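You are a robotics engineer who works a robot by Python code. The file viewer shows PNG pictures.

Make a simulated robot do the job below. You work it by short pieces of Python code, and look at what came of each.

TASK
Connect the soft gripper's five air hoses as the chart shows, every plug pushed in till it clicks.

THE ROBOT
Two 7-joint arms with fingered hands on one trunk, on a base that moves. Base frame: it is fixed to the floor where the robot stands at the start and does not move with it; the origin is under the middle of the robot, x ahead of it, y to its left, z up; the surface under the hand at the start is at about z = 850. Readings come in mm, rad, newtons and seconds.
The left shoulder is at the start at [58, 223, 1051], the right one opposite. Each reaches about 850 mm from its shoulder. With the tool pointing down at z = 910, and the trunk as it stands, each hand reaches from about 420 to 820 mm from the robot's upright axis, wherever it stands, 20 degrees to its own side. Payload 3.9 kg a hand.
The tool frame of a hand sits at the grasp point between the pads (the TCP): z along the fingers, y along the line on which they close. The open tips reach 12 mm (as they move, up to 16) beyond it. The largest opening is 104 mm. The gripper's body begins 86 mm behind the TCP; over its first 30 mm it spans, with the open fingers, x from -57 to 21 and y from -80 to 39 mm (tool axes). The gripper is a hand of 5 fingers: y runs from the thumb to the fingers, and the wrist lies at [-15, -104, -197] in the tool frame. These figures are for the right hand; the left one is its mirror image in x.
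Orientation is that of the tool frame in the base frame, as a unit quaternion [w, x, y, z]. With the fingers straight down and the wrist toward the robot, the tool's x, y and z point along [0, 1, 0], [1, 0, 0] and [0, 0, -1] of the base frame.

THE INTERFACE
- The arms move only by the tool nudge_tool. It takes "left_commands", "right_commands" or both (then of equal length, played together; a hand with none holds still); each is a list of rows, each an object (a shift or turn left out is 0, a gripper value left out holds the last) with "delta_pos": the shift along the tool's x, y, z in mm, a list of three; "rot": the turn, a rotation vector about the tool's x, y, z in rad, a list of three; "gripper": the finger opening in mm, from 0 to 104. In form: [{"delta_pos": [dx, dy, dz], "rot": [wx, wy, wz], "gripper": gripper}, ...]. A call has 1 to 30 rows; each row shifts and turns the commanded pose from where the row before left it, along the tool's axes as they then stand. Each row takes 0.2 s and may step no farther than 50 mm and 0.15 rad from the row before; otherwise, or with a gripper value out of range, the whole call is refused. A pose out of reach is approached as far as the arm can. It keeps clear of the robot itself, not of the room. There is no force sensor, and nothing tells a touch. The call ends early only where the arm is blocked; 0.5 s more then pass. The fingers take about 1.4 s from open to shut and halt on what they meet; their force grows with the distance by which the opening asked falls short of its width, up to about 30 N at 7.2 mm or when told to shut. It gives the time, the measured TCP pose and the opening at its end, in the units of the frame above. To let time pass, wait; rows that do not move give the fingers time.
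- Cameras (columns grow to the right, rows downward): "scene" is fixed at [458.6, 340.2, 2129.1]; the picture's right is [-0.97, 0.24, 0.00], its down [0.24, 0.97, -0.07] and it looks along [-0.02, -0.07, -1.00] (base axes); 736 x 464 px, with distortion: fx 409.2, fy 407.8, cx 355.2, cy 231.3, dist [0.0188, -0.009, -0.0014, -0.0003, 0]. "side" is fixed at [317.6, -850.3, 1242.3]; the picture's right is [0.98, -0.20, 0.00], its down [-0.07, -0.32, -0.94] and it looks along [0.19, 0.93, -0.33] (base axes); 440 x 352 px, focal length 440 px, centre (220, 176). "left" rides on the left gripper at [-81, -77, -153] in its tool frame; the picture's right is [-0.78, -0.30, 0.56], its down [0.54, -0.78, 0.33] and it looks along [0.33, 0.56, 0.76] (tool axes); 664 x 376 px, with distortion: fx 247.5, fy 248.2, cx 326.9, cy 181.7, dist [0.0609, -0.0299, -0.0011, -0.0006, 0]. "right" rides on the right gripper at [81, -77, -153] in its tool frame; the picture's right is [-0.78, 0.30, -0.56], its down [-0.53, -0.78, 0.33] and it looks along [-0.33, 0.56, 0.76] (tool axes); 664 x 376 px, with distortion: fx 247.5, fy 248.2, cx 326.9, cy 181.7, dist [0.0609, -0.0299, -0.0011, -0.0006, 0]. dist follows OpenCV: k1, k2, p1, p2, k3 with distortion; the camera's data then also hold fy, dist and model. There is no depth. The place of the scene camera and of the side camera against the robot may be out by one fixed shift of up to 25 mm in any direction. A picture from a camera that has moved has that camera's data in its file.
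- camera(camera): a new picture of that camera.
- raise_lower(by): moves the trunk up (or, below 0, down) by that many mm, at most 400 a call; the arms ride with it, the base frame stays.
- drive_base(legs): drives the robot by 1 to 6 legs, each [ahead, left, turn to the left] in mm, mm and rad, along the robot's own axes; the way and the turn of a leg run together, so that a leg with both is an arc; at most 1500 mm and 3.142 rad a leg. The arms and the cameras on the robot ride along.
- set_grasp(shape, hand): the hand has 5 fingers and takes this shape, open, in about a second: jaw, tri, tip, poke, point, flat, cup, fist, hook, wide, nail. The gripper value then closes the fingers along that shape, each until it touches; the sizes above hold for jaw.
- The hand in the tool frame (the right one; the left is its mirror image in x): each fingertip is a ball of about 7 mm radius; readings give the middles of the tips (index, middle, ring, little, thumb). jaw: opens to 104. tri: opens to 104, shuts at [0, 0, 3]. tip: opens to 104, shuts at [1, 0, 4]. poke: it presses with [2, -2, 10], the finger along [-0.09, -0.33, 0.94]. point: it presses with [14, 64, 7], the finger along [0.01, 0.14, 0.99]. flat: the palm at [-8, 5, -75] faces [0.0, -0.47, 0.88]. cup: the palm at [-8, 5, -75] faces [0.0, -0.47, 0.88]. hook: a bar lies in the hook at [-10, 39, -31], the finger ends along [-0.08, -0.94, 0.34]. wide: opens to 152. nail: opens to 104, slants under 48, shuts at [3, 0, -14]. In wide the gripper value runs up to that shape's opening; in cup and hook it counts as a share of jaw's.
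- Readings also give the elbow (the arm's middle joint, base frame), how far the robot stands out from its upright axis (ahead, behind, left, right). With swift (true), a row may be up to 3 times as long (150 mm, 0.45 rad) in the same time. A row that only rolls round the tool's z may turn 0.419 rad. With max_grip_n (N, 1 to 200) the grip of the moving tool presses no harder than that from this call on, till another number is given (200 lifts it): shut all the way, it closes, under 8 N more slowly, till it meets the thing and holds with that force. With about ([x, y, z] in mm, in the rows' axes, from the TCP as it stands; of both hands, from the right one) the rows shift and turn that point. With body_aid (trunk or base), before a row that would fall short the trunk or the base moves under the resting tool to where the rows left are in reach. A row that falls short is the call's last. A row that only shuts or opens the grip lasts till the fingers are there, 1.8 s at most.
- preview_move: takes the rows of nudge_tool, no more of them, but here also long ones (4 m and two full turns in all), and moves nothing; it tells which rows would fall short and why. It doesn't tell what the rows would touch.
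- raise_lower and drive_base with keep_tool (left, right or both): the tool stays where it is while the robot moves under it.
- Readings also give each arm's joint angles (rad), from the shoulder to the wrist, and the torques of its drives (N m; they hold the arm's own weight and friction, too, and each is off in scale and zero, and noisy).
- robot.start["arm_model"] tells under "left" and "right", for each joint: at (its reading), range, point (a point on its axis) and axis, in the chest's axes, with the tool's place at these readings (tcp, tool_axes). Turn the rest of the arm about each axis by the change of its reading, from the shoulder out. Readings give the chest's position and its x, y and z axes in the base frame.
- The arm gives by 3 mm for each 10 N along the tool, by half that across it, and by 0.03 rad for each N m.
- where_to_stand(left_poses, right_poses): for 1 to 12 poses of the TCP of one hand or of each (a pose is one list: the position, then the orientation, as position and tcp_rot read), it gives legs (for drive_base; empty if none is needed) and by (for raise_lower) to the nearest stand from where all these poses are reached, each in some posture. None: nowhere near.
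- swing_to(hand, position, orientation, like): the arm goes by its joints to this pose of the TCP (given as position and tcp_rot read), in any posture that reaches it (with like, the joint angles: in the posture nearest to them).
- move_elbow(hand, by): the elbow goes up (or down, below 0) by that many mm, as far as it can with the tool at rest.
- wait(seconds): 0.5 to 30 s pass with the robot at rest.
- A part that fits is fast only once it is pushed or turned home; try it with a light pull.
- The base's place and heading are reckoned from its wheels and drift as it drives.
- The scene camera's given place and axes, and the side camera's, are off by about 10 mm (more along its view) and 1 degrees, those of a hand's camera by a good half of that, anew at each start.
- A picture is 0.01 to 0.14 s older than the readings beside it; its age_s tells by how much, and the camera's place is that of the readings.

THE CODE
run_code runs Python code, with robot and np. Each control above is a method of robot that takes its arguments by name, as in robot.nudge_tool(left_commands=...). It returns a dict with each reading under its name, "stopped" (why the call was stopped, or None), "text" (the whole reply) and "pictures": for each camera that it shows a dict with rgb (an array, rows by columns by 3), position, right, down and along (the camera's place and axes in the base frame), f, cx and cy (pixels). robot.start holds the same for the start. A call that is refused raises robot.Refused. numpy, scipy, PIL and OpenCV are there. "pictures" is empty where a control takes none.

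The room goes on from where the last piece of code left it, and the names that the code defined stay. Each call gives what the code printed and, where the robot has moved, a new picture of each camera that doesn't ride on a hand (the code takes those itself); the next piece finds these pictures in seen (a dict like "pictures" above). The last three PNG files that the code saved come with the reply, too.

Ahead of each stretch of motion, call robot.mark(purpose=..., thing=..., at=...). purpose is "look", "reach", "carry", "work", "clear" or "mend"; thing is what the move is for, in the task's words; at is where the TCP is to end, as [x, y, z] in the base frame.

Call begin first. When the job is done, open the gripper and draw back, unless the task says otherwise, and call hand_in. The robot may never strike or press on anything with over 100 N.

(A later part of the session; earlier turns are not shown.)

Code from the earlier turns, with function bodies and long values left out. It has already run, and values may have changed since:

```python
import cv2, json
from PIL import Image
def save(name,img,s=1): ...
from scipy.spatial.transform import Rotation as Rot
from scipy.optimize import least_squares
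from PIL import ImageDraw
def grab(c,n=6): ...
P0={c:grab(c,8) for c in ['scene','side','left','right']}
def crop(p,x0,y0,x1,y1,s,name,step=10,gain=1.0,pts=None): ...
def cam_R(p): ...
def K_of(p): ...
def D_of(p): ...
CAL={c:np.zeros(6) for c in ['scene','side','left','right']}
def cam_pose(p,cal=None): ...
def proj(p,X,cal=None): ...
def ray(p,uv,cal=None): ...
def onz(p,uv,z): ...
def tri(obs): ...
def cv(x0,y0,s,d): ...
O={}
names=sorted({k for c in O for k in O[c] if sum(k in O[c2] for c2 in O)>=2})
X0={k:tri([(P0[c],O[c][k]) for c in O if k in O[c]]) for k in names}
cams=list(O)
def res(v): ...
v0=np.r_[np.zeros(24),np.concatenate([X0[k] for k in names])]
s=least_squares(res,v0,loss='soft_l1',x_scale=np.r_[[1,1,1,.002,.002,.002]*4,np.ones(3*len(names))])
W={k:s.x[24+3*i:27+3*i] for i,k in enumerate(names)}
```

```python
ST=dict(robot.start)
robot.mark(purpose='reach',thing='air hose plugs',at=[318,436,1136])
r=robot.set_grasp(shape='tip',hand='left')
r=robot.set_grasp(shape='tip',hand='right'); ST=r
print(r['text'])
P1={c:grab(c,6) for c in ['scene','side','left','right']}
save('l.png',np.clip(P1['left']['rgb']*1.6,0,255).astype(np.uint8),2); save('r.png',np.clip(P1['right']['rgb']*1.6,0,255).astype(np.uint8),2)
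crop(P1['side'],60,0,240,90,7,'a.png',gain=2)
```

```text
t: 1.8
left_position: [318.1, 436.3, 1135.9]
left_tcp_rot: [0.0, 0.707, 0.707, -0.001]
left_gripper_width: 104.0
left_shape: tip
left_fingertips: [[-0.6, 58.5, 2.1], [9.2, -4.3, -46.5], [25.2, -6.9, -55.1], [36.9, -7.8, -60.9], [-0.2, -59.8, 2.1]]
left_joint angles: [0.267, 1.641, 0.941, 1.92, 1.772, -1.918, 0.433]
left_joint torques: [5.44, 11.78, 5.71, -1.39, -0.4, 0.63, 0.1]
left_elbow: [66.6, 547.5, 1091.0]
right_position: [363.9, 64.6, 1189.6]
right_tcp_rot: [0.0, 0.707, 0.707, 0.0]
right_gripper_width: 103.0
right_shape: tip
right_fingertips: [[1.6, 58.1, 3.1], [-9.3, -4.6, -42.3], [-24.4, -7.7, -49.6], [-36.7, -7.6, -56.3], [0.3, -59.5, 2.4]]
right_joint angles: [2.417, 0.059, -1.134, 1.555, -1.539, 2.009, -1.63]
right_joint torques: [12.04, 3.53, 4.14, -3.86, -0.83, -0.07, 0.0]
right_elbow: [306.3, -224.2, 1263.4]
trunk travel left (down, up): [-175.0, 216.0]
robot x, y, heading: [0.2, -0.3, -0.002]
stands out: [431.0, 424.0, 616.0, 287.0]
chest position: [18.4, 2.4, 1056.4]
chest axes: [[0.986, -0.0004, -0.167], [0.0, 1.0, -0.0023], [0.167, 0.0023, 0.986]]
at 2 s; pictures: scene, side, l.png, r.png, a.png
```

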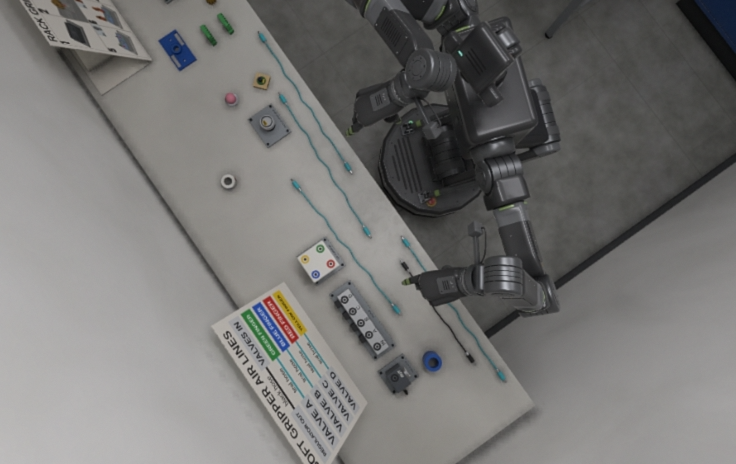

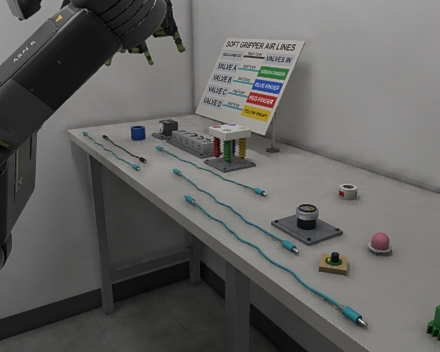

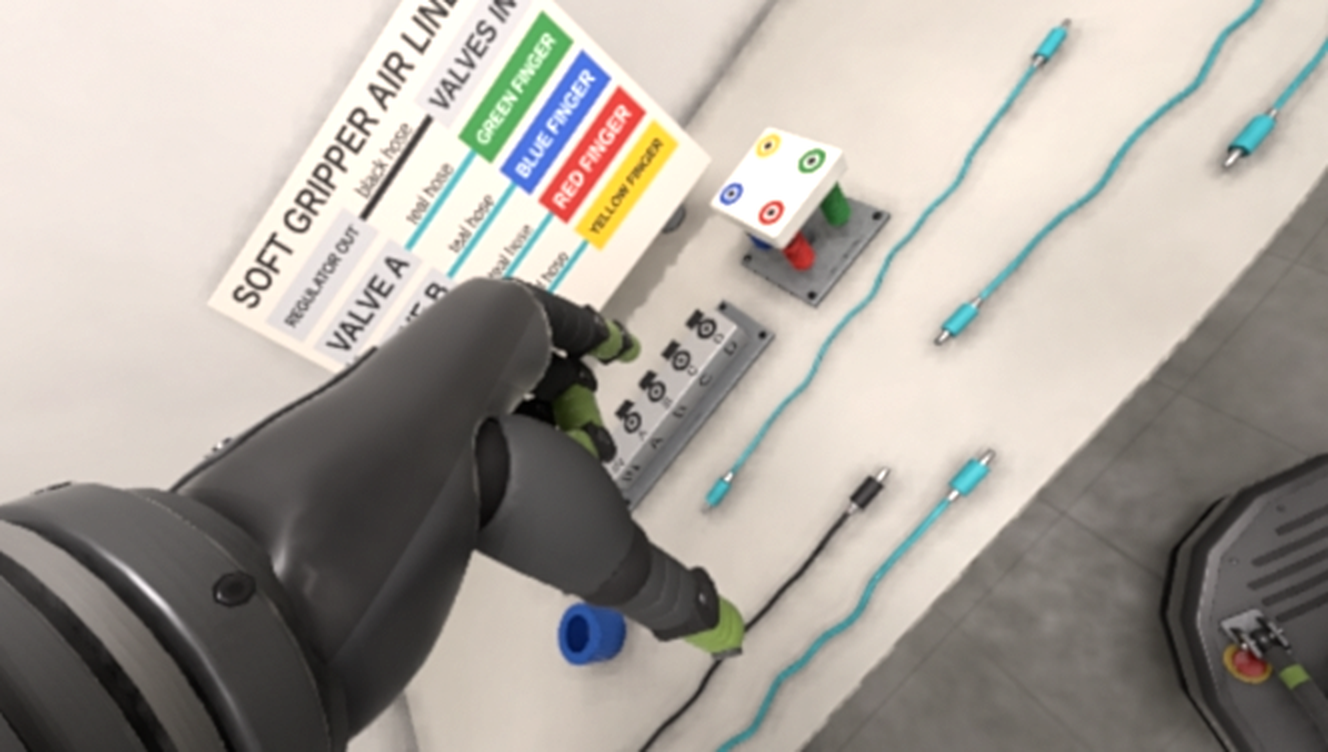

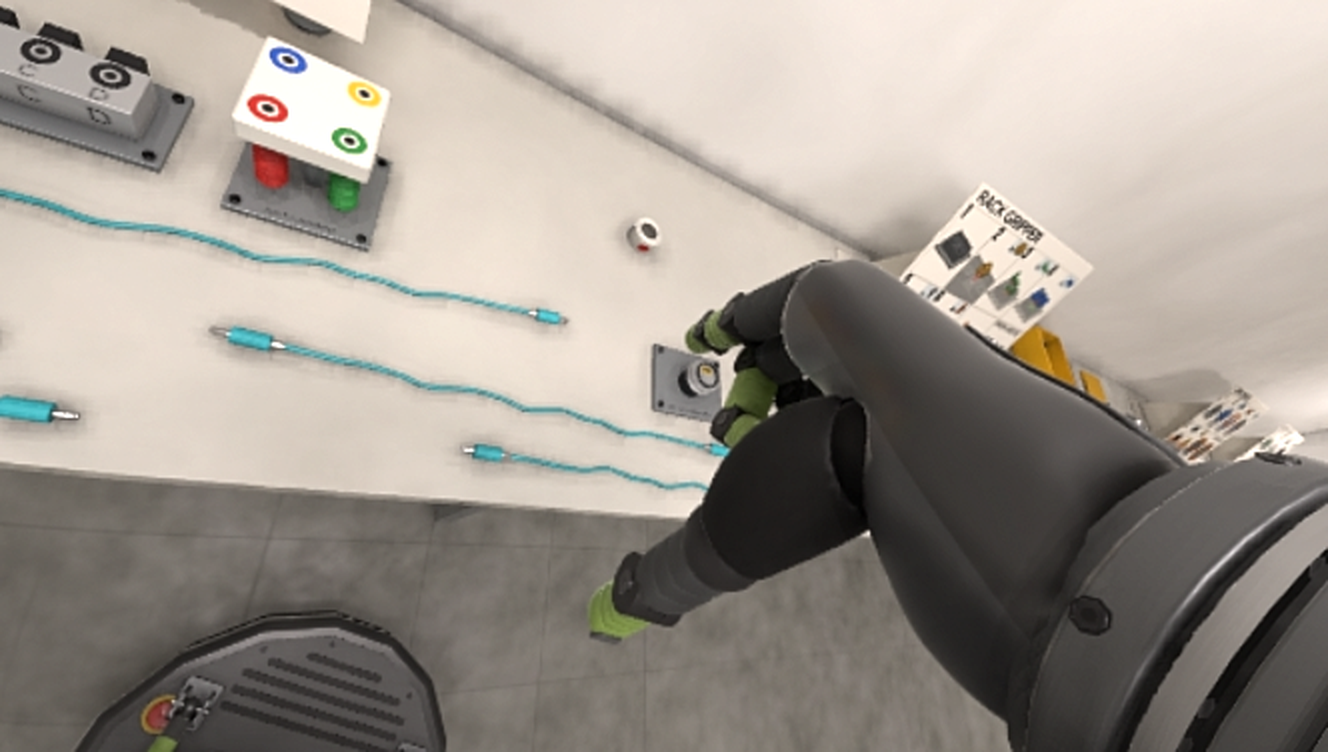

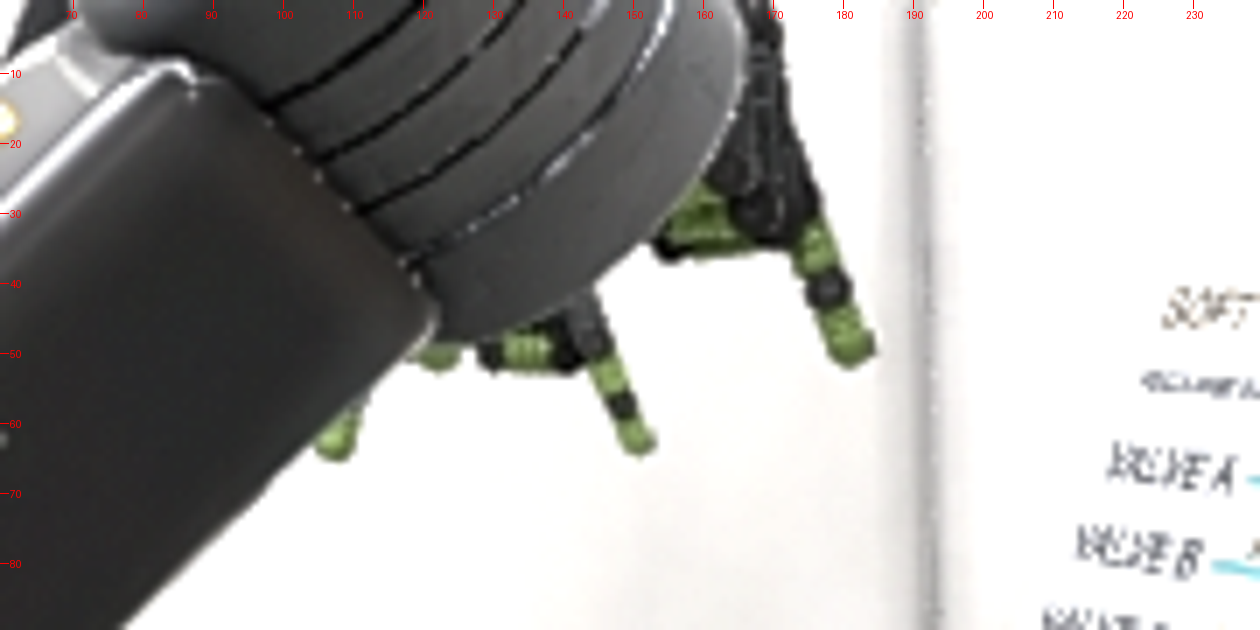

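```python
uu=W['v3']-W['v1']; uu[2]=0; uu/=np.linalg.norm(uu)
u2=W['m3']-W['m1']; u3=W['g2']-W['g1']; u4=W['IN']-W['D']
print([np.arctan2(-v[0],v[1]) for v in (uu,u2,u3,u4)])
TH=np.arctan2(-uu[0],uu[1]); N_=np.array([np.cos(TH),np.sin(TH),0]); U_=np.array([-np.sin(TH),np.cos(TH),0]); Z_=np.array([0,0,1.])
RT=np.array([N_,U_,Z_]).T
for k in names: print(k,(W[k]@RT).round(1),end='; ')
print()
for k in ['r1','r2','r3','r4']: print(k,(onz(P0['scene'],O['scene'][k],850)@RT).round(1))
for z in (890,895,900,905): print('OUT',(onz(P0['scene'],O['scene']['OUT'],z)@RT).round(1))
print('edge',[(onz(P0['scene'],q,841.5)@RT).round(0) for q in [(402.5,220),(436,268),(533,406),(261,20)]])
print('ring',(onz(P0['scene'],(432.3,362),885)@RT).round(0),(tri([(P0['scene'],(432.3,362)),(P0['side'],(137.3,126.3)),(P0['left'],(289,316))])@RT).round(0))
print('chart br',(tri([(P0['scene'],(283.5,281.5)),(P0['side'],(264,134)),(P0['left'],(355,78.5)),(P0['right'],(181.5,21))])@RT).round(0))
print('chart tr',(tri([(P0['scene'],(211,326)),(P0['side'],(305,41))])@RT).round(0))
print('chart bl',(tri([(P0['scene'],(367,402)),(P0['side'],(194,112.5))])@RT).round(0))
AM=robot.start['arm_model']
def fk(h,q):
    m=AM[h]; R=np.eye(3); t=np.zeros(3); pts=[]
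    for i in range(7):
        p=np.array(m['point'][i]);ax=np.array(m['axis'][i]);ax=ax/np.linalg.norm(ax)
        pts.append(R@p+t)
        Ri=Rot.from_rotvec(ax*(q[i]-m['at'][i])).as_matrix()
        t=t+R@(p-Ri@p); R=R@Ri
    return R@np.array(m['tcp'])+t, R@np.array(m['tool_axes']).T, np.array(pts)
for h in ('left','right'):
    p,R,pts=fk(h,ST[h+'_joint angles']); C=np.array(ST['chest axes']).T
    print(C@p+ST['chest position'],ST[h+'_position'], (pts-p)@R)
im1=crop(P0['left'],465,215,505,260,16,None,gain=1.3);im2=crop(P0['right'],100,150,150,185,16,None,gain=1.3);im3=crop(P0['side'],330,295,375,335,16,None,gain=1.3)
def sheet(ims,name,cols=None):
    cols=cols or len(ims); w=max(i.width for i in ims);h=max(i.height for i in ims);rows=(len(ims)+cols-1)//cols
    S=Image.new('RGB',(w*cols,h*rows))
    for k,i in enumerate(ims): S.paste(i,((k%cols)*w,(k//cols)*h))
    S.save(name)
sheet([im1,im2,im3],'a.png',2)
```

```text
[np.float64(0.3641718184666058), np.float64(0.37836435329685963), np.float64(0.3644189348167294), np.float64(0.3684167944655913)]
A [673.7 366.2 882.5]; B [673.3 323.8 883.5]; Bl [694.5 128.8 951.5]; C [673.8 281.4 881.6]; D [674.1 239.5 880.7]; G [642.   76.2 951.8]; IN [673.4 408.5 882.2]; R [641.9 128.7 951.9]; Y [694.7  76.1 951.6]; g1 [620.8  54.8 850. ]; g2 [620.8 149.7 848.8]; g3 [715.6 150.4 849.6]; g4 [716.4  55.5 849.6]; h1L [562.8 357.3 848.4]; h1R [ 595.6 -137.5  848.8]; h2L [498.5 107.5 848.9]; h2R [ 474.3 -387.8  848.2]; h3L [431.4 -92.1 848.8]; h3R [ 415.3 -587.7  848.7]; h4L [416.9 702.3 848.5]; h4R [419.3 206.6 848.5]; kL [463.1 606.8 848.6]; kR [464.  264.  848.4]; m1 [ 521.5 -388.8  849.5]; m2 [ 595.6 -388.8  850.1]; m3 [ 520.2 -295.5  849.8]; m4 [ 595.4 -295.8  844.9]; v1 [635.3 209.  850. ]; v2 [700.2 209.3 849.7]; v3 [635.3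 439.  850.2]; 
r1 [631.6 486.7 850. ]
r2 [712.6 486.9 850. ]
r3 [631.6 555.6 850. ]
r4 [712.5 555.  850. ]
OUT [683. 511. 890.]
OUT [682.5 509.5 895. ]
OUT [682.1 508.  900. ]
OUT [681.7 506.5 905. ]
edge [array([386., 145., 842.]), array([388., 327., 842.]), array([391., 837., 842.]), array([ 386., -639.,  842.])]
ring [565. 541. 885.] [564. 541. 885.]
chart br [786.  93. 918.]
chart tr [ 930.   95. 1180.]
chart bl [783. 515. 917.]
[ 317.095  432.608 1137.687] [318.1, 436.3, 1135.9] [[-279.158 -259.658   87.583]
 [-209.657 -259.63    87.546]
 [-111.639 -260.373   80.762]
 [ 115.947 -251.9     47.462]
 [  96.196 -202.466  -35.703]
 [  15.077 -104.4   -197.257]
 [  15.034  -71.281 -153.306]]
[ 362.914   62.654 1190.666] [363.9, 64.6, 1189.6] [[-216.396 -305.299  140.761]
 [-285.897 -305.345  140.712]
 [-291.654 -229.105   78.922]
 [-286.927  -55.841  -72.535]
 [-200.893  -60.819 -120.928]
 [ -15.036 -104.53  -197.209]
 [ -15.008  -71.384 -153.278]]
at 2 s; pictures: a.png
```

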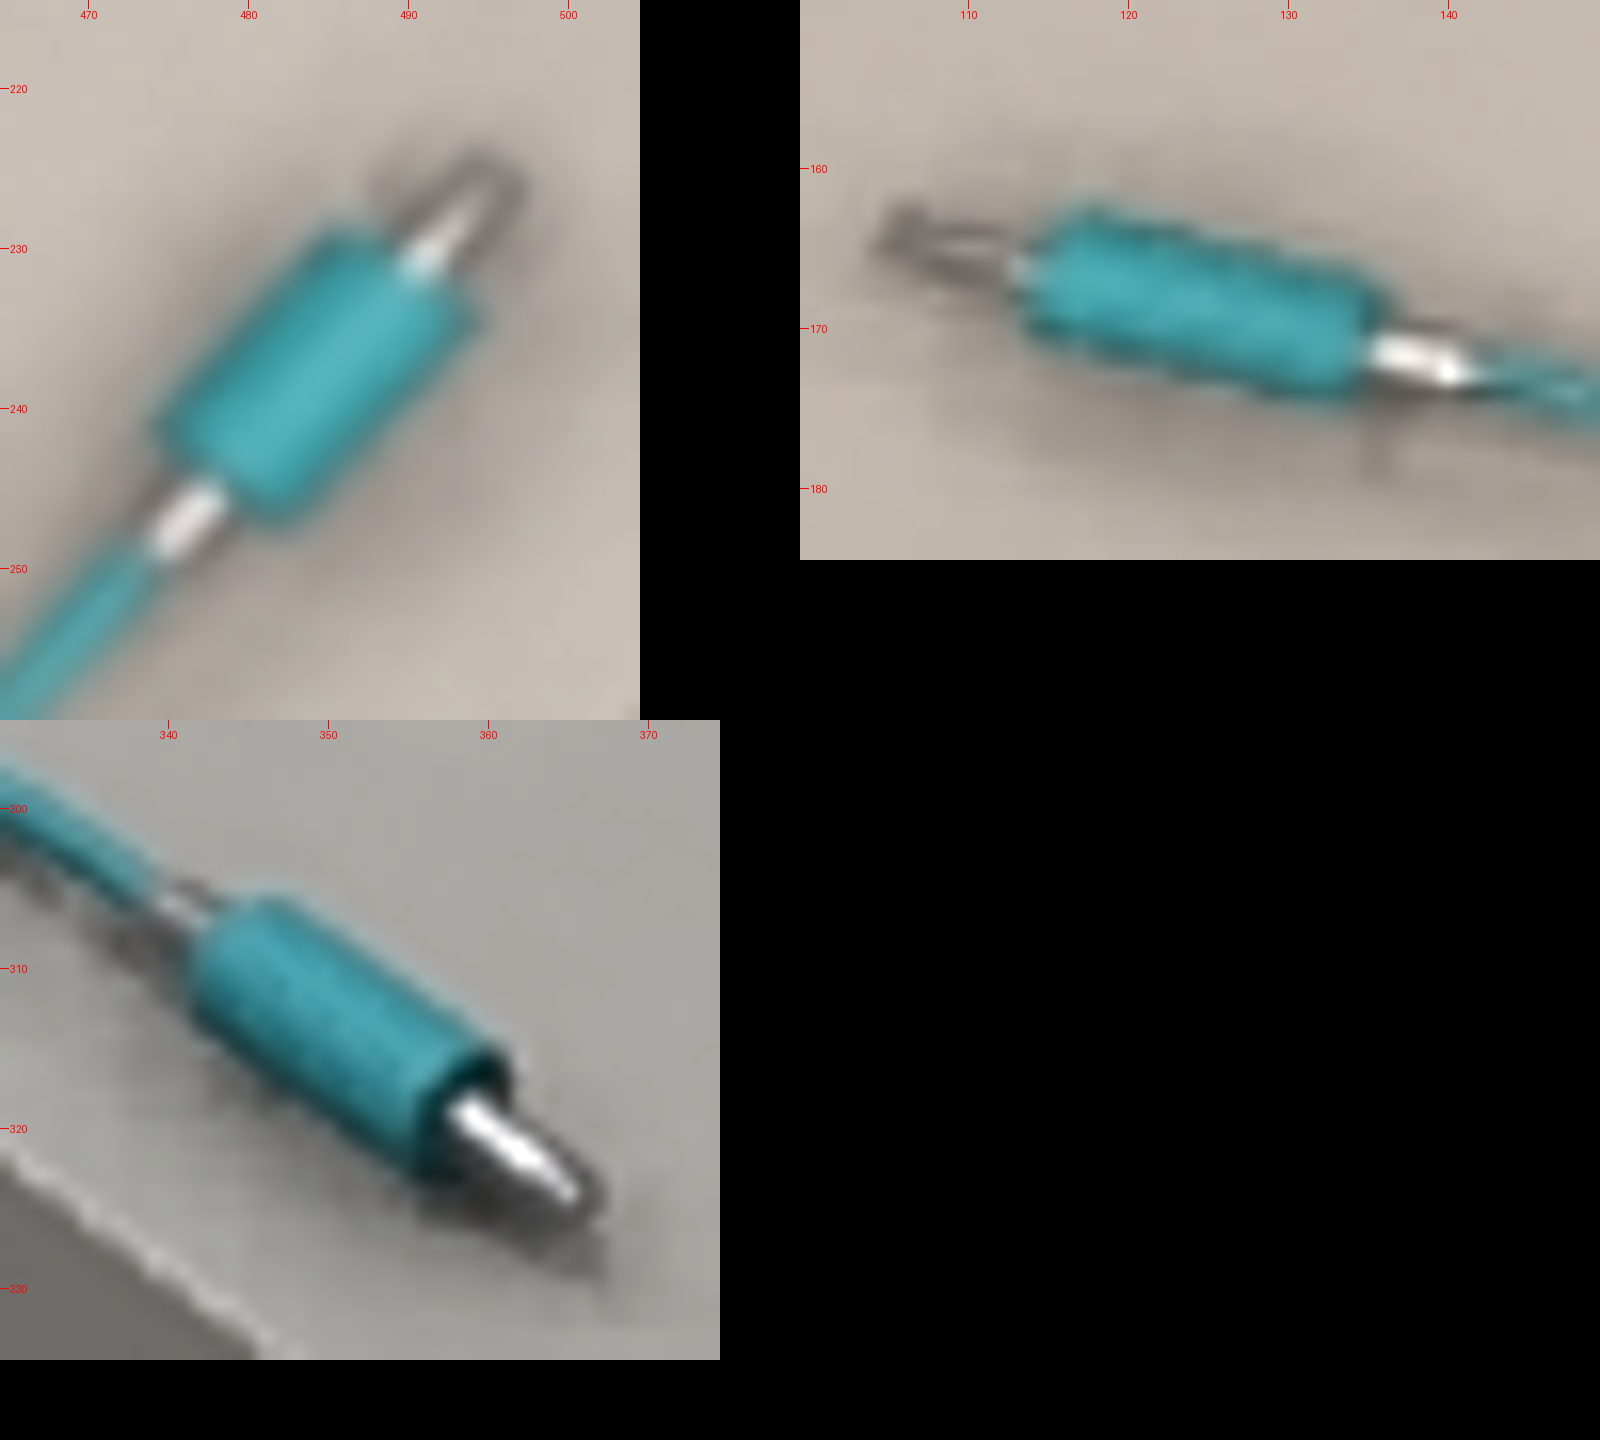

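```python
L=P0['left']
for q in [(474,241),(482,248),(495,234.5),(486,228),(495.7,225),(473.8,249.3)]: print((onz(L,q,848.5)@RT).round(1))
L=P0['right']
for q in [(117,162.2),(113.3,170.6),(133.5,174.7),(136.5,166.7),(105,164.3),(142,172.7)]: print((onz(L,q,848.5)@RT).round(1))
SG={'left':1,'right':-1}
def Ry(a): return Rot.from_rotvec([0,a,0]).as_matrix()
def Rz(a): return Rot.from_rotvec([0,0,a]).as_matrix()
RD=np.array([[0,1,0],[1,0,0],[0,0,-1.]]).T   # fingers down, y ahead
A45=np.radians(45)
def R_pick(h,yaw,a=A45): return Rz(yaw)@RD@Ry(SG[h]*(np.pi/2-a))   # stem outwards
def R_ins(h,yaw,a=A45): return Rz(yaw)@RD@Ry(-SG[h]*a)
def s_tool(h,a=A45): return np.array([SG[h]*np.sin(a),0,np.cos(a)])
for h in SG: print(h,R_pick(h,0)@s_tool(h),R_ins(h,0)@s_tool(h))
CH_R=np.array(ST['chest axes']).T; CH_P=np.array(ST['chest position'])
def ik(h,p,R,q0,dz=0,w=0.0):
    rg=np.array(AM[h]['range']); mid=rg.mean(1); hw=(rg[:,1]-rg[:,0])/2
    pc=CH_R.T@(np.array(p)-CH_P-[0,0,dz]); Rc=CH_R.T@R
    def f(q):
        a,b,_=fk(h,q); return np.r_[(a-pc),300*Rot.from_matrix(b@Rc.T).as_rotvec(),1.0*((q-mid)/hw)**3,w*(q-q0)]
    s=least_squares(f,np.clip(q0,rg[:,0]+.01,rg[:,1]-.01),bounds=(rg[:,0],rg[:,1]),max_nfev=60)
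    q=s.x; return q,np.linalg.norm(s.fun[:6]),np.min(np.minimum(q-rg[:,0],rg[:,1]-q)),CH_R@fk(h,q)[2][3]+CH_P+[0,0,dz]
qL=np.array(ST['left_joint angles'])
for dz in (0,100,200):
  print('dz',dz)
  for nm,p,R in [('pick',[400,250,848],R_pick('left',0)),('pick',[480,250,848],R_pick('left',0)),('pick',[560,250,848],R_pick('left',0)),
     ('ins0',[620,160,896],R_ins('left',0)),('ins30',[620,160,896],R_ins('left',.5)),('ins90',[620,120,896],R_ins('left',1.57)),('ins0hi',[600,30,966],R_ins('left',0))]:
    q,e,m,el=ik('left',p,R,qL,dz); print(nm,p,q.round(2),round(e,1),round(m,2),el.round(0))
```

```text
[425.9 219.5 848.5]
[412.6 221.  848.5]
[412.2 194.3 848.5]
[425.9 193.7 848.5]
[419.5 182.3 848.5]
[419.  229.6 848.5]
[506.8 119.8 848.5]
[491.6 120.3 848.5]
[491.2  94.5 848.5]
[506.   94.2 848.5]
[499.2 132.5 848.5]
[497.5  84.7 848.5]
left [0. 1. 0.] [ 0. -0. -1.]
right [ 0. -1.  0.] [ 0.  0. -1.]
dz 0
pick [400, 250, 848] [-1.05  2.57  0.98  2.41  0.95 -1.91  1.53] 0.0 0.0 [ 327.  387. 1139.]
pick [480, 250, 848] [-1.06  2.57  0.99  2.14  0.89 -1.76  1.31] 0.0 0.0 [ 328.  387. 1135.]
pick [560, 250, 848] [-1.15  2.57  1.09  1.86  0.82 -1.64  1.08] 8.0 0.0 [ 335.  386. 1112.]
ins0 [620, 160, 896] [-1.03  2.28  0.94  1.6   2.21 -0.28  0.57] 0.0 0.12 [ 271.  461. 1122.]
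ins30 [620, 160, 896] [-0.96  2.31  0.9   1.9   0.67 -0.62  2.46] 0.0 0.2 [ 273.  454. 1140.]
ins90 [620, 120, 896] [ 0.89 -0.22 -0.44  1.63 -0.85 -1.89  1.85] 0.0 0.12 [281. 142. 824.]
ins0hi [600, 30, 966] [-0.92  2.51  1.04  1.72  1.52 -0.37  1.51] 0.0 0.06 [ 305.  403. 1169.]
dz 100
pick [400, 250, 848] [-1.15  2.57  0.75  2.34  0.72 -1.73  1.64] 31.5 0.0 [ 334.  390. 1206.]
pick [480, 250, 848] [-1.15  2.57  0.8   2.11  0.72 -1.58  1.45] 31.7 0.0 [ 334.  389. 1207.]
pick [560, 250, 848] [-1.15  2.57  0.83  1.89  0.73 -1.41  1.29] 46.7 0.0 [ 335.  389. 1208.]
ins0 [620, 160, 896] [ 0.92  0.72 -0.68  1.53  1.28 -0.85  0.65] 0.0 0.99 [242. 430. 975.]
ins30 [620, 160, 896] [ 0.74  0.62 -0.57  1.82  0.47 -1.04  1.46] 0.0 0.69 [219. 404. 930.]
ins90 [620, 120, 896] [ 0.73 -0.15 -0.51  1.55 -0.8  -1.75  2.07] 0.0 0.25 [244. 164. 887.]
ins0hi [600, 30, 966] [-1.11  2.53  0.97  1.71  0.93 -0.25  1.98] 0.0 0.04 [ 326.  397. 1221.]
dz 200
pick [400, 250, 848] [ 0.11  0.25 -0.55  2.05 -0.76 -1.59  0.2 ] 0.0 0.42 [ 55. 292. 930.]
pick [480, 250, 848] [ 0.54  0.45 -0.87  1.82 -0.41 -1.71  0.47] 0.0 0.29 [179. 350. 973.]
pick [560, 250, 848] [ 0.74  0.38 -0.91  1.53 -0.3  -1.59  0.49] 0.0 0.42 [237. 331. 997.]
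ins0 [620, 160, 896] [ 0.75  0.59 -0.58  1.34  1.28 -0.76  0.39] 0.0 0.99 [ 225.  395. 1026.]
ins30 [620, 160, 896] [ 0.55  0.49 -0.49  1.64  0.36 -0.81  1.33] 0.0 0.87 [184. 369. 985.]
ins90 [620, 120, 896] [ 0.64 -0.1  -0.57  1.37 -0.78 -1.58  2.3 ] 0.0 0.3 [221. 180. 969.]
ins0hi [600, 30, 966] [ 0.91  0.51 -0.82  1.6   0.88 -0.82  1.01] 0.0 0.91 [ 265.  370. 1043.]
at 2 s; pictures: none, as the robot has not moved
```

```python
rng=np.random.default_rng(0)
def iks(h,p,R,dz=0,n=14):
    rg=np.array(AM[h]['range']); out=[]
    for i in range(n):
        q,e,m,el=ik(h,p,R,rng.uniform(rg[:,0]*.7,rg[:,1]*.7),dz)
        if e<1 and not any(np.abs(q-o[0]).max()<.3 for o in out): out.append((q,e,m,el))
    return sorted(out,key=lambda o:-o[2])
for h in SG:
  s_=SG[h]
  for nm,p,R in [('pick',[520,250*s_,848],R_pick(h,0)),('ins',[620,(170 if h=='left' else 20),896 if h=='left' else 966],R_ins(h,.3*s_))]:
    for q,e,m,el in iks(h,p,R,170): print(h,nm,q.round(2),round(m,2),el.round(0))
print('wall',[(onz(P0['scene'],q,0)@RT).round(0) for q in [(486,331),(560,283),(734,162)]],[(onz(P0['scene'],q,100)@RT).round(0) for q in [(489,338),(736,169)]])
def quat(R): x=Rot.from_matrix(R).as_quat(); return [float(x[3]),float(x[0]),float(x[1]),float(x[2])]
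def T(a,b,z): return RT@np.array([a,b,z],float)
def pose(p,R): return [float(v) for v in p]+quat(R)
print(robot.where_to_stand(left_poses=[pose(W['h1L'],R_pick('left',TH)),pose(W['C']+[0,0,14],R_ins('left',TH+.3))],right_poses=[pose(W['h1R'],R_pick('right',TH)),pose(W['R']+[0,0,14],R_ins('right',TH))])['text'])
```

```text
left pick [ 0.41  0.09 -0.41  1.76 -0.69 -1.5   0.04] 0.49 [154. 245. 908.]
left pick [ 0.63  0.4  -0.81  1.76 -0.37 -1.71  0.38] 0.3 [207. 336. 952.]
left pick [ 1.58  0.5  -2.11  1.76 -2.63  1.64 -1.83] 0.23 [ 348.  365. 1165.]
left pick [ 0.52  0.28 -0.63  1.76  2.63  1.63 -2.91] 0.09 [183. 302. 928.]
left pick [ 0.33 -0.2  -0.14  1.76  2.24  1.27  2.95] 0.05 [129. 156. 907.]
left ins [ 0.7   0.67 -0.62  1.61  0.76 -0.73  1.11] 0.9 [ 205.  416. 1000.]
left ins [ 1.04  0.86 -1.19  1.61  0.7  -0.5   1.54] 0.9 [ 236.  459. 1079.]
left ins [ 0.56  0.43 -0.27  1.61  0.7  -0.92  0.82] 0.83 [191. 353. 950.]
left ins [ 0.71  0.68 -0.65  1.61 -2.38  0.71 -2.01] 0.48 [ 207.  420. 1005.]
left ins [ 1.93 -0.32  2.57  1.61  2.54  1.07  1.78] 0.0 [ 369.  129. 1263.]
right pick [ 0.41  0.09 -0.42  1.76 -0.69 -1.5   0.04] 0.5 [ 155. -246.  908.]
right pick [ 0.61  0.37 -0.77  1.76 -0.4  -1.69  0.35] 0.31 [ 202. -330.  946.]
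right pick [ 1.16  0.6  -1.54  1.76  0.15 -1.77  0.93] 0.24 [ 294. -390. 1066.]
right ins [ 0.98  0.35 -0.92  1.66  0.38 -1.03  1.59] 0.75 [ 293. -321. 1014.]
right ins [ 0.77  0.12 -0.56  1.66  0.27 -1.13  1.23] 0.52 [ 256. -253.  961.]
right ins [ 1.34  0.49 -1.42  1.66 -2.68  0.87 -1.13] 0.18 [ 333. -360. 1107.]
wall [array([243., 853.,   0.]), array([-212.,  873.,    0.]), array([-1326.,   886.,     0.])] [array([266., 856., 100.]), array([-1223.,   885.,   100.])]
legs: [[75.0, 75.0, 0.0]]
by: 0.0
at 2 s; pictures: scene, side
```

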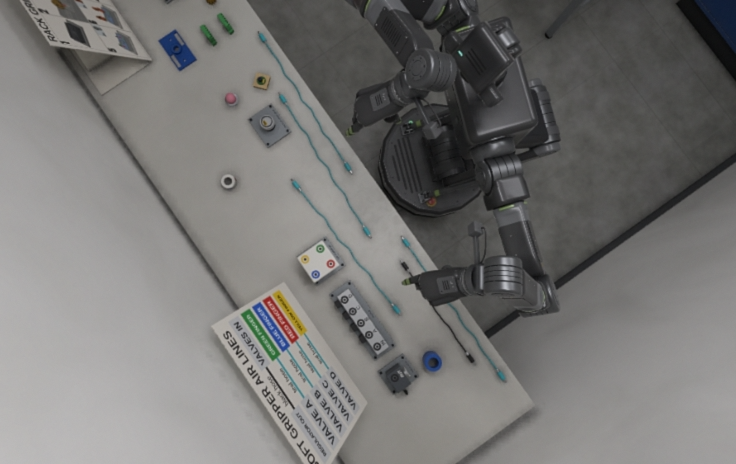

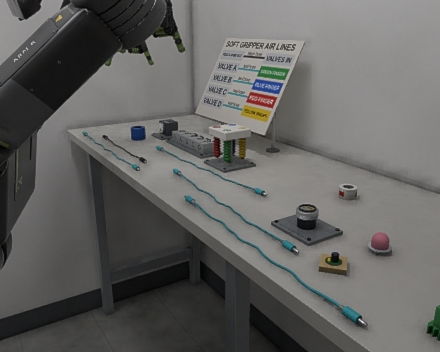

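```python
def Rq(q): return Rot.from_quat([q[1],q[2],q[3],q[0]]).as_matrix()
def cur(h): return np.array(ST[h+'_position'],float),Rq(ST[h+'_tcp_rot'])
def upd(r):
    global ST,CH_R,CH_P
    ST={**ST,**{k:v for k,v in r.items() if k!='pictures'}}
    CH_R=np.array(ST['chest axes']).T; CH_P=np.array(ST['chest position'])
    if r.get('stopped'): print('STOPPED:',r['stopped'])
def show():
    print('t',ST['t'],'base',(np.array(ST['robot x, y, heading'][:2]+[0])@RT)[:2].round(1),round(ST['robot x, y, heading'][2]-TH,4),'chest',(CH_P@RT).round(0),'travel',ST['trunk travel left (down, up)'])
    for h in SG:
        p,R=cur(h); print(h,(p@RT).round(1),'w',ST[h+'_gripper_width'],'q',np.round(ST[h+'_joint angles'],2),'elb',(np.array(ST[h+'_elbow'])@RT).round(0),'tips',ST[h+'_fingertips'][0],ST[h+'_fingertips'][4])
robot.mark(purpose='reach',thing='teal hose for valve C and the red finger',at=list(W['h1L']+[0,0,110]))
upd(robot.raise_lower(by=180))
upd(robot.drive_base(legs=[[26.7,132.7,float(TH)+0.002]]))
show(); print(ST['chest axes'],ST['stands out'])
```

```text
t 6.7 base [ 50.7 126.2] 0.0048 chest [  23.  131. 1241.] travel [-354.0, 38.0]
left [ 367.2  563.3 1314.9] w 104.0 q [ 0.39  1.8   0.4   1.87  1.82 -1.64  0.38] elb [  47.  666. 1325.] tips [-0.6, 58.5, 2.1] [-0.2, -59.8, 2.1]
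right [ 412.9  195.  1371. ] w 103.6 q [ 2.26  0.09 -1.26  1.48 -1.56  1.89 -1.74] elb [ 316. -106. 1453.] tips [1.2, 58.2, 1.8] [0.2, -59.7, 2.5]
[[0.9334, 0.3588, -0.0061], [-0.3589, 0.9334, -0.0039], [0.0043, 0.0058, 1.0]] [430.0, 332.0, 615.0, 293.0]
at 7 s; pictures: scene, side
```

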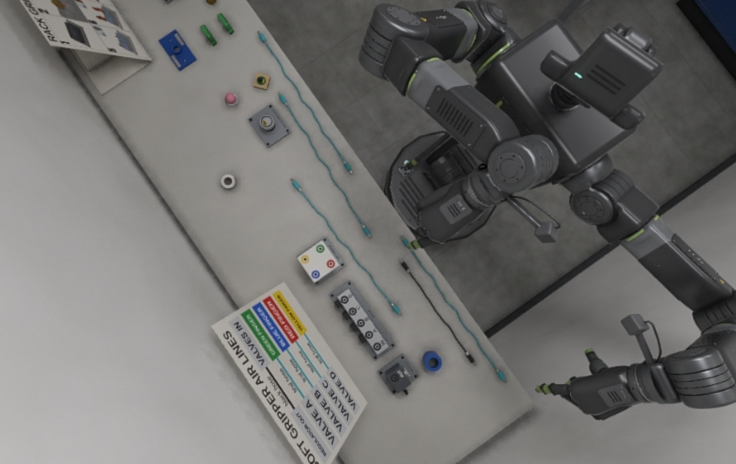

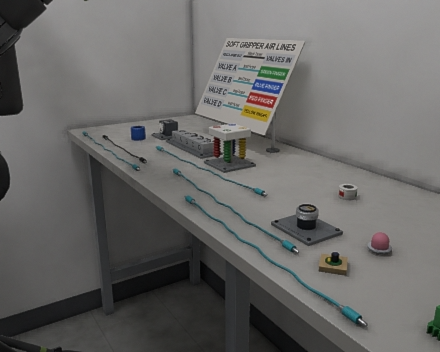

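```python
VIEWS=[]
def snap(cs=('left','right'),n=4,stand=None):
    out={}
    for c in cs:
        p=grab(c,n)
        if c in SG: p['tcp']=cur(c); p['tips']=np.array(ST[c+'_fingertips']); p['stand']=STAND
        out[c]=p
    return out
STAND=1
P2=snap(('left','right','scene','side'))
def big(p,name,g=1.5,pts=None): crop(p,0,0,2000,2000,2,name,step=50,gain=g,pts=pts)
for h in SG: big(P2[h],h[0]+'.png',pts=proj(P2[h],[W[k] for k in names]))
def plug_dir(c,k,half=30):
    p=P0[c]; return None
qn=np.array([0.7,0.35,-0.8,1.6,-0.4,-1.6,0.4])
for h,nm,p,R in [('left','pre',W['h1L']+[0,0,110],R_pick('left',TH)),('right','pre',W['h1R']+[0,0,110],R_pick('right',TH)),('left','pick',W['h1L'],R_pick('left',TH)),('right','pick',W['h1R'],R_pick('right',TH)),
   ('left','C',W['C']+[0,0,14],R_ins('left',TH+.3)),('left','C0',W['C']+[0,0,14],R_ins('left',TH)),('right','R',W['R']+[0,0,14],R_ins('right',TH)),('right','Bl',W['Bl']+[0,0,14],R_ins('right',TH)),('left','D90',W['D']+[0,0,14],R_ins('left',TH+1.57))]:
    q,e,m,el=ik(h,p,R,qn,0,w=.3); print(h,nm,q.round(2),round(e,1),round(m,2),(el@RT).round(0))
```

```text
left pre [ 0.49  0.05 -0.45  1.74 -0.63 -1.69 -0.08] 0.0 0.31 [230. 360. 959.]
right pre [ 0.57  0.17 -0.45  1.65 -0.49 -1.65 -0.03] 0.0 0.36 [ 252. -141.  978.]
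left pick [ 0.47  0.22 -0.7   1.54 -0.5  -1.57  0.31] 0.0 0.44 [219. 411. 959.]
right pick [ 0.56  0.31 -0.73  1.44 -0.37 -1.49  0.35] 0.0 0.52 [ 242. -180.  981.]
left C [ 0.54  0.33 -0.32  1.35  0.7  -0.83  0.72] 0.0 0.73 [235. 451. 981.]
left C0 [ 0.66  0.29 -0.23  1.1   1.06 -0.98  0.17] 0.0 0.7 [ 267.  443. 1002.]
right R [ 0.72  0.26 -0.59  1.43  0.79 -0.95  0.8 ] 0.0 0.66 [ 285. -167. 1011.]
right Bl [ 0.85  0.18 -0.59  1.14  0.88 -0.89  0.65] 0.0 0.58 [ 317. -141. 1040.]
left D90 [ 0.66 -0.12 -0.61  1.12 -0.68 -1.54  2.38] 0.0 0.28 [273. 302. 995.]
at 7 s; pictures: l.png, r.png
```

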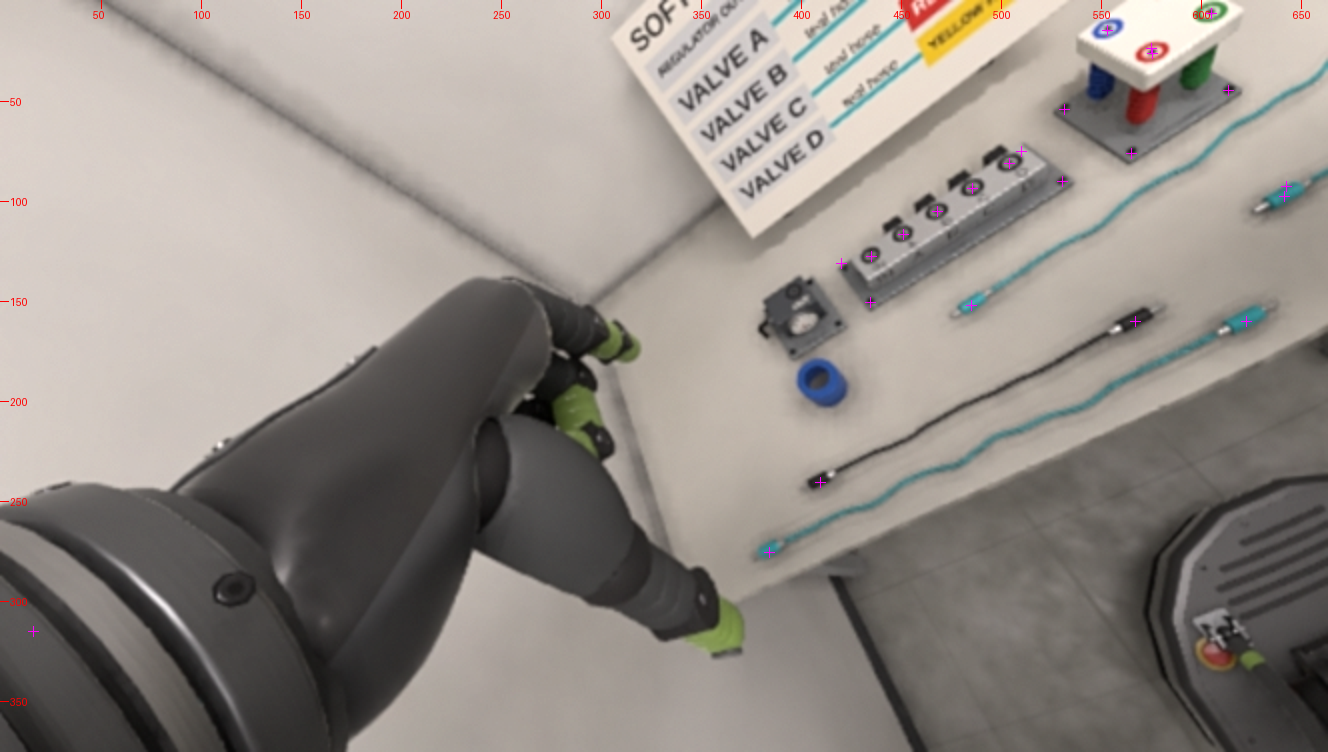

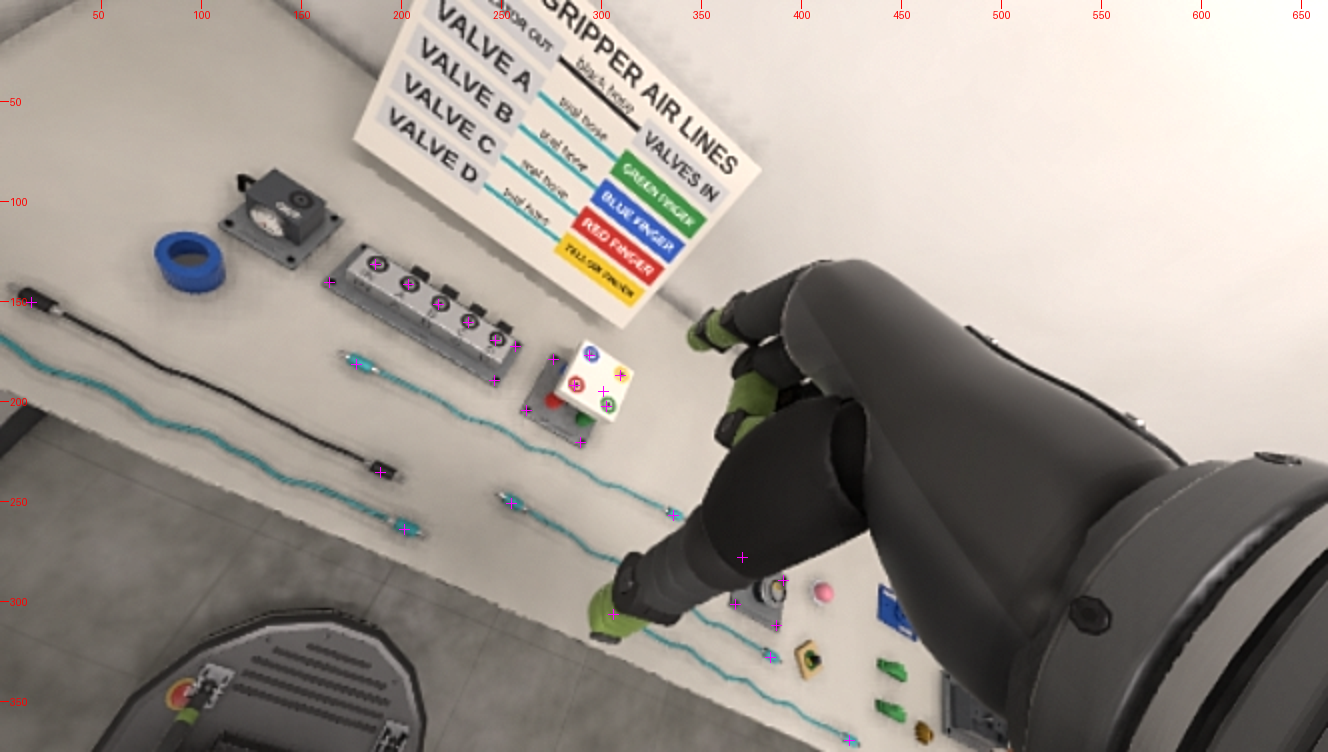

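```python
from scipy.ndimage import map_coordinates, gaussian_filter
from scipy.optimize import minimize
W['OUT']=T(682,508,900)
for k in ['r1','r2','r3','r4','v4']: W[k]=onz(P0['scene'],O['scene'][k],850)
BASE={0:np.zeros(3),1:np.zeros(3)}   # per-stand odometry correction: world = Rz(th)*(read-c)+c+(dx,dy)
BC=T(100,150,0)
def w_from_r(X,b): return (np.array(X)-BC)@Rz(b[2]).T+BC+np.array([b[0],b[1],0])
def r_from_w(X,b): return (np.array(X)-BC-np.array([b[0],b[1],0]))@Rz(b[2])+BC
def cam_pose(p,cal=None):
    if cal is None: cal=(CAL[p['name']],BASE[p.get('stand',0)] if p['name'] in SG else np.zeros(3),p.get('d',np.zeros(6)))
    c,b,d=cal
    if '_R' not in p: p['_R']=cam_R(p)
    R=p['_R']; c=c+d
    R2=R@Rot.from_rotvec(c[3:]).as_matrix(); t=np.array(p['position'],float)+R@c[:3]
    return Rz(b[2])@R2, w_from_r(t,b)
def sample(p,X,order=1):
    uv=np.atleast_2d(proj(p,X)); 
    if '_f' not in p: p['_f']=p['rgb'].astype(np.float32)
    return np.stack([map_coordinates(p['_f'][:,:,c],[uv[:,1],uv[:,0]],order=order,mode='constant') for c in range(3)],-1)
def rect(p,c,ha,hb,res=.25,order=3):
    a=np.arange(ha,-ha-1e-6,-res); b=np.arange(hb,-hb-1e-6,-res); A,B=np.meshgrid(a,b,indexing='ij')
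    X=np.array(c)+A.reshape(-1,1)*N_+B.reshape(-1,1)*U_
    return np.clip(sample(p,X,order),0,255).reshape(len(a),len(b),3)
PORTS=['IN','A','B','C','D','G','R','Y','Bl','OUT']
SCREWS=['g1','g2','g3','g4','v1','v2','v3','v4','r1','r2','r3','r4','m1','m2','m3','m4']
def find_lm(p,k,srch=6):
    R,t=cam_pose(p); X=W[k]; Y=(X-t)@R
    if Y[2]<40 or np.hypot(Y[0],Y[1])/Y[2]>1.6: return None
    uv=proj(p,X); H,Wd=p['rgb'].shape[:2]
    if not(6<uv[0]<Wd-6 and 6<uv[1]<H-6): return None
    d=(X-t)/np.linalg.norm(X-t)
    if -d[2]<0.3: return None
    rad=9.5 if k in PORTS else 5.0; res=.25; hf=rad+srch
    im=rect(p,X,hf,hf,res).mean(2); n=int(rad/res); m=int(srch/res)
    yy,xx=np.mgrid[-n:n+1,-n:n+1]; rr=np.hypot(xx,yy)*res; msk=(rr<=rad)
    if k in PORTS: tp=np.where(rr<2.8,0,np.where(rr<6.3,.6 if k=='OUT' else 1,0.15))
    else: tp=np.where(rr<3.2,0,1.)
    tp=gaussian_filter(tp.astype(float),max(1,0.5*Y[2]/p['f']/res)).astype(np.float32)
    sc=cv2.matchTemplate(im.astype(np.float32),tp,cv2.TM_CCOEFF_NORMED,mask=msk.astype(np.float32)); sc=np.nan_to_num(sc,nan=0,posinf=0,neginf=0)
    i,j=np.unravel_index(sc.argmax(),sc.shape)
    if i in(0,sc.shape[0]-1) or j in (0,sc.shape[1]-1): return None
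    di=.5*(sc[i-1,j]-sc[i+1,j])/(sc[i-1,j]-2*sc[i,j]+sc[i+1,j]); dj=.5*(sc[i,j-1]-sc[i,j+1])/(sc[i,j-1]-2*sc[i,j]+sc[i,j+1])
    pa=im[i:i+2*n+1,j:j+2*n+1]; con=pa[msk].std()/max(pa[msk].mean(),1)
    Xn=X+(m-i-di)*res*N_+(m-j-dj)*res*U_
    return proj(p,Xn),sc[i,j],con,Xn-X,pa
def detect(p,keys=None,srch=6,thr=.78,sheetname=None):
    obs={};ims=[]
    for k in keys or PORTS+SCREWS:
        if k not in W: continue
        r=find_lm(p,k,srch)
        if r is None: continue
        if r[1]>thr and r[2]>0.1: obs[k]=r[0]
    p['obs']=obs; return obs
for c in P0: P0[c]['stand']=0
for p in list(P0.values())+[P2['left'],P2['right']]:
    out=[]
    for k in PORTS+SCREWS:
        r=find_lm(p,k)
        if r: out.append(f"{k}:{r[1]:.2f},{r[2]:.2f},{(r[3]@RT)[:2].round(1)}")
    print(p['name'],'; '.join(out))
ims=[Image.fromarray(np.clip(rect(P0['right'],W[k],16,16,.1)*1.3,0,255).astype(np.uint8)) for k in ['C','D','R','G','v1','g2']]+[Image.fromarray(np.clip(rect(P2['right'],W[k],16,16,.1)*1.6,0,255).astype(np.uint8)) for k in ['OUT','IN']]
sheet(ims,'a.png',4)
```

```text
scene IN:0.96,0.24,[0.2 0.3]; A:0.94,0.24,[-0.3  0.8]; B:0.94,0.25,[-0.2  0.3]; C:0.92,0.19,[-0.  1.]; D:0.98,0.25,[-0.4  0.7]; G:0.83,0.16,[0.5 0.3]; R:0.88,0.19,[0.2 0.5]; Bl:0.73,0.16,[0.1 0.2]; OUT:0.93,0.12,[0.1 0.4]; g1:0.99,0.21,[-0.2  0.7]; g2:0.98,0.26,[-0.3  0.4]; g3:0.84,0.23,[0.1 1.5]; v1:0.98,0.24,[0.3 0.8]; v2:0.99,0.23,[-0.2  0.7]; v3:0.98,0.24,[-0.3  0.6]; v4:0.98,0.25,[0.1 0.1]; r1:0.99,0.26,[0.3 0.6]; r2:0.99,0.27,[-0.2  0.2]; r3:0.99,0.26,[0.3 0.1]; r4:0.96,0.29,[-0.8  0.3]; m1:0.98,0.27,[-0.9  0.1]; m2:0.98,0.25,[-0.2  0.8]; m3:0.97,0.21,[0.4 1.8]; m4:0.98,0.25,[-0.   0.5]
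side g1:0.72,0.20,[-0.  -0.4]; m1:0.73,0.48,[0.8 0.2]; m2:0.79,0.31,[-2.4 -2.4]; m3:0.83,0.56,[ 0.2 -0.7]; m4:0.62,0.09,[2.3 1.3]
left IN:0.90,0.24,[-1.  -0.1]; A:0.92,0.23,[-1.1 -0. ]; B:0.91,0.24,[-1.6  0.2]; C:0.91,0.24,[-0.7  0.6]; D:0.92,0.28,[-0.3  0.1]; G:0.86,0.23,[-0.3  0.4]; R:0.83,0.22,[-0.3  0. ]; Y:0.15,0.16,[-0.6  0.5]; Bl:0.81,0.17,[-0.1  0. ]; OUT:0.16,0.02,[-4.1 -3.2]; g1:0.96,0.30,[-0.4  0.2]; g2:0.97,0.35,[0.1 0.1]; g3:0.94,0.22,[-0.8 -1. ]; g4:0.59,0.00,[-0.5 -3.2]; v1:0.99,0.32,[0.  0.4]; v2:0.97,0.24,[-0.9  0.3]; v3:0.74,0.23,[-0.1  0.4]; v4:0.44,0.15,[-3.4  2.3]; r1:0.32,0.01,[ 2.8 -5.6]; r2:0.59,0.01,[-5.5 -0.2]; r3:0.64,0.01,[ 3.6 -5.2]; r4:0.25,0.01,[ 4.7 -0.8]
right C:0.95,0.55,[-0.6 -0.2]; D:0.96,0.55,[-0.  -0.1]; G:0.83,0.37,[-0.3 -0.3]; R:0.83,0.39,[-0.4 -0.3]; Y:0.32,0.26,[ 0.1 -0.2]; Bl:0.80,0.36,[ 0.2 -0.3]; g1:0.93,0.41,[ 0.1 -0.3]; g2:0.82,0.48,[0.8 0.1]; g3:0.61,0.29,[-0.3  4.7]; g4:0.95,0.43,[-0.3 -0.5]; v1:0.79,0.42,[ 0.3 -0.3]; v2:0.78,0.64,[ 0.5 -0. ]; m1:0.96,0.36,[-1.  -2.8]; m2:0.80,0.30,[-3.3  0.9]; m3:0.95,0.31,[ 0.4 -0.8]; m4:0.92,0.26,[ 2.8 -3.1]
left IN:0.80,0.21,[1.  0.2]; A:0.90,0.22,[ 1.2 -0.1]; B:0.89,0.22,[0.7 0.5]; C:0.89,0.25,[ 1.4 -0.3]; D:0.90,0.26,[ 1.7 -0.9]; G:0.89,0.23,[ 1.2 -0.8]; R:0.85,0.22,[ 1.2 -0.8]; Bl:0.87,0.19,[ 1.3 -1. ]; OUT:0.76,0.11,[ 1.2 -0.1]; g1:0.90,0.31,[ 1.1 -1.1]; g2:0.97,0.35,[ 1.9 -1.7]; g3:0.87,0.23,[ 1.8 -2.2]; g4:0.98,0.25,[-3.8  2.5]; v1:0.88,0.22,[ 2.2 -0.4]; v3:0.98,0.24,[ 2.2 -0.5]; v4:0.93,0.17,[ 1.8 -0.9]; r1:0.99,0.22,[ 3.  -0.8]; r2:0.97,0.24,[ 1.8 -0.8]; r3:0.98,0.18,[ 3.5 -1.1]; r4:0.73,0.10,[ 1.9 -0.4]
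right IN:0.92,0.36,[ 2.8 -1.4]; A:0.92,0.35,[ 2.5 -1.1]; B:0.96,0.30,[ 2.1 -1. ]; C:0.91,0.31,[ 2.7 -1.1]; D:0.90,0.35,[ 2.8 -1.5]; G:0.80,0.20,[ 3.2 -1.3]; R:0.78,0.22,[ 2.6 -1.5]; Bl:0.80,0.20,[ 2.9 -1.6]; OUT:0.94,0.20,[ 2.3 -1.8]; g1:0.97,0.19,[ 3.6 -1.6]; g2:0.97,0.30,[ 3.3 -1.6]; g3:0.95,0.21,[ 3.9 -2.1]; v1:0.96,0.37,[ 3.6 -1.3]; v2:0.96,0.25,[ 3.6 -1.6]; v3:0.95,0.43,[ 3.3 -1.4]; v4:0.88,0.39,[4.2 0.2]; r1:0.98,0.46,[ 4.3 -2. ]; r2:0.94,0.46,[ 3.7 -1.1]; r3:0.95,0.50,[ 3.7 -2.3]; m1:0.92,0.20,[ 1.1 -2.4]; m2:0.91,0.34,[ 1.4 -2.8]; m3:0.94,0.13,[ 2.6 -0.9]
at 7 s; pictures: a.png
```

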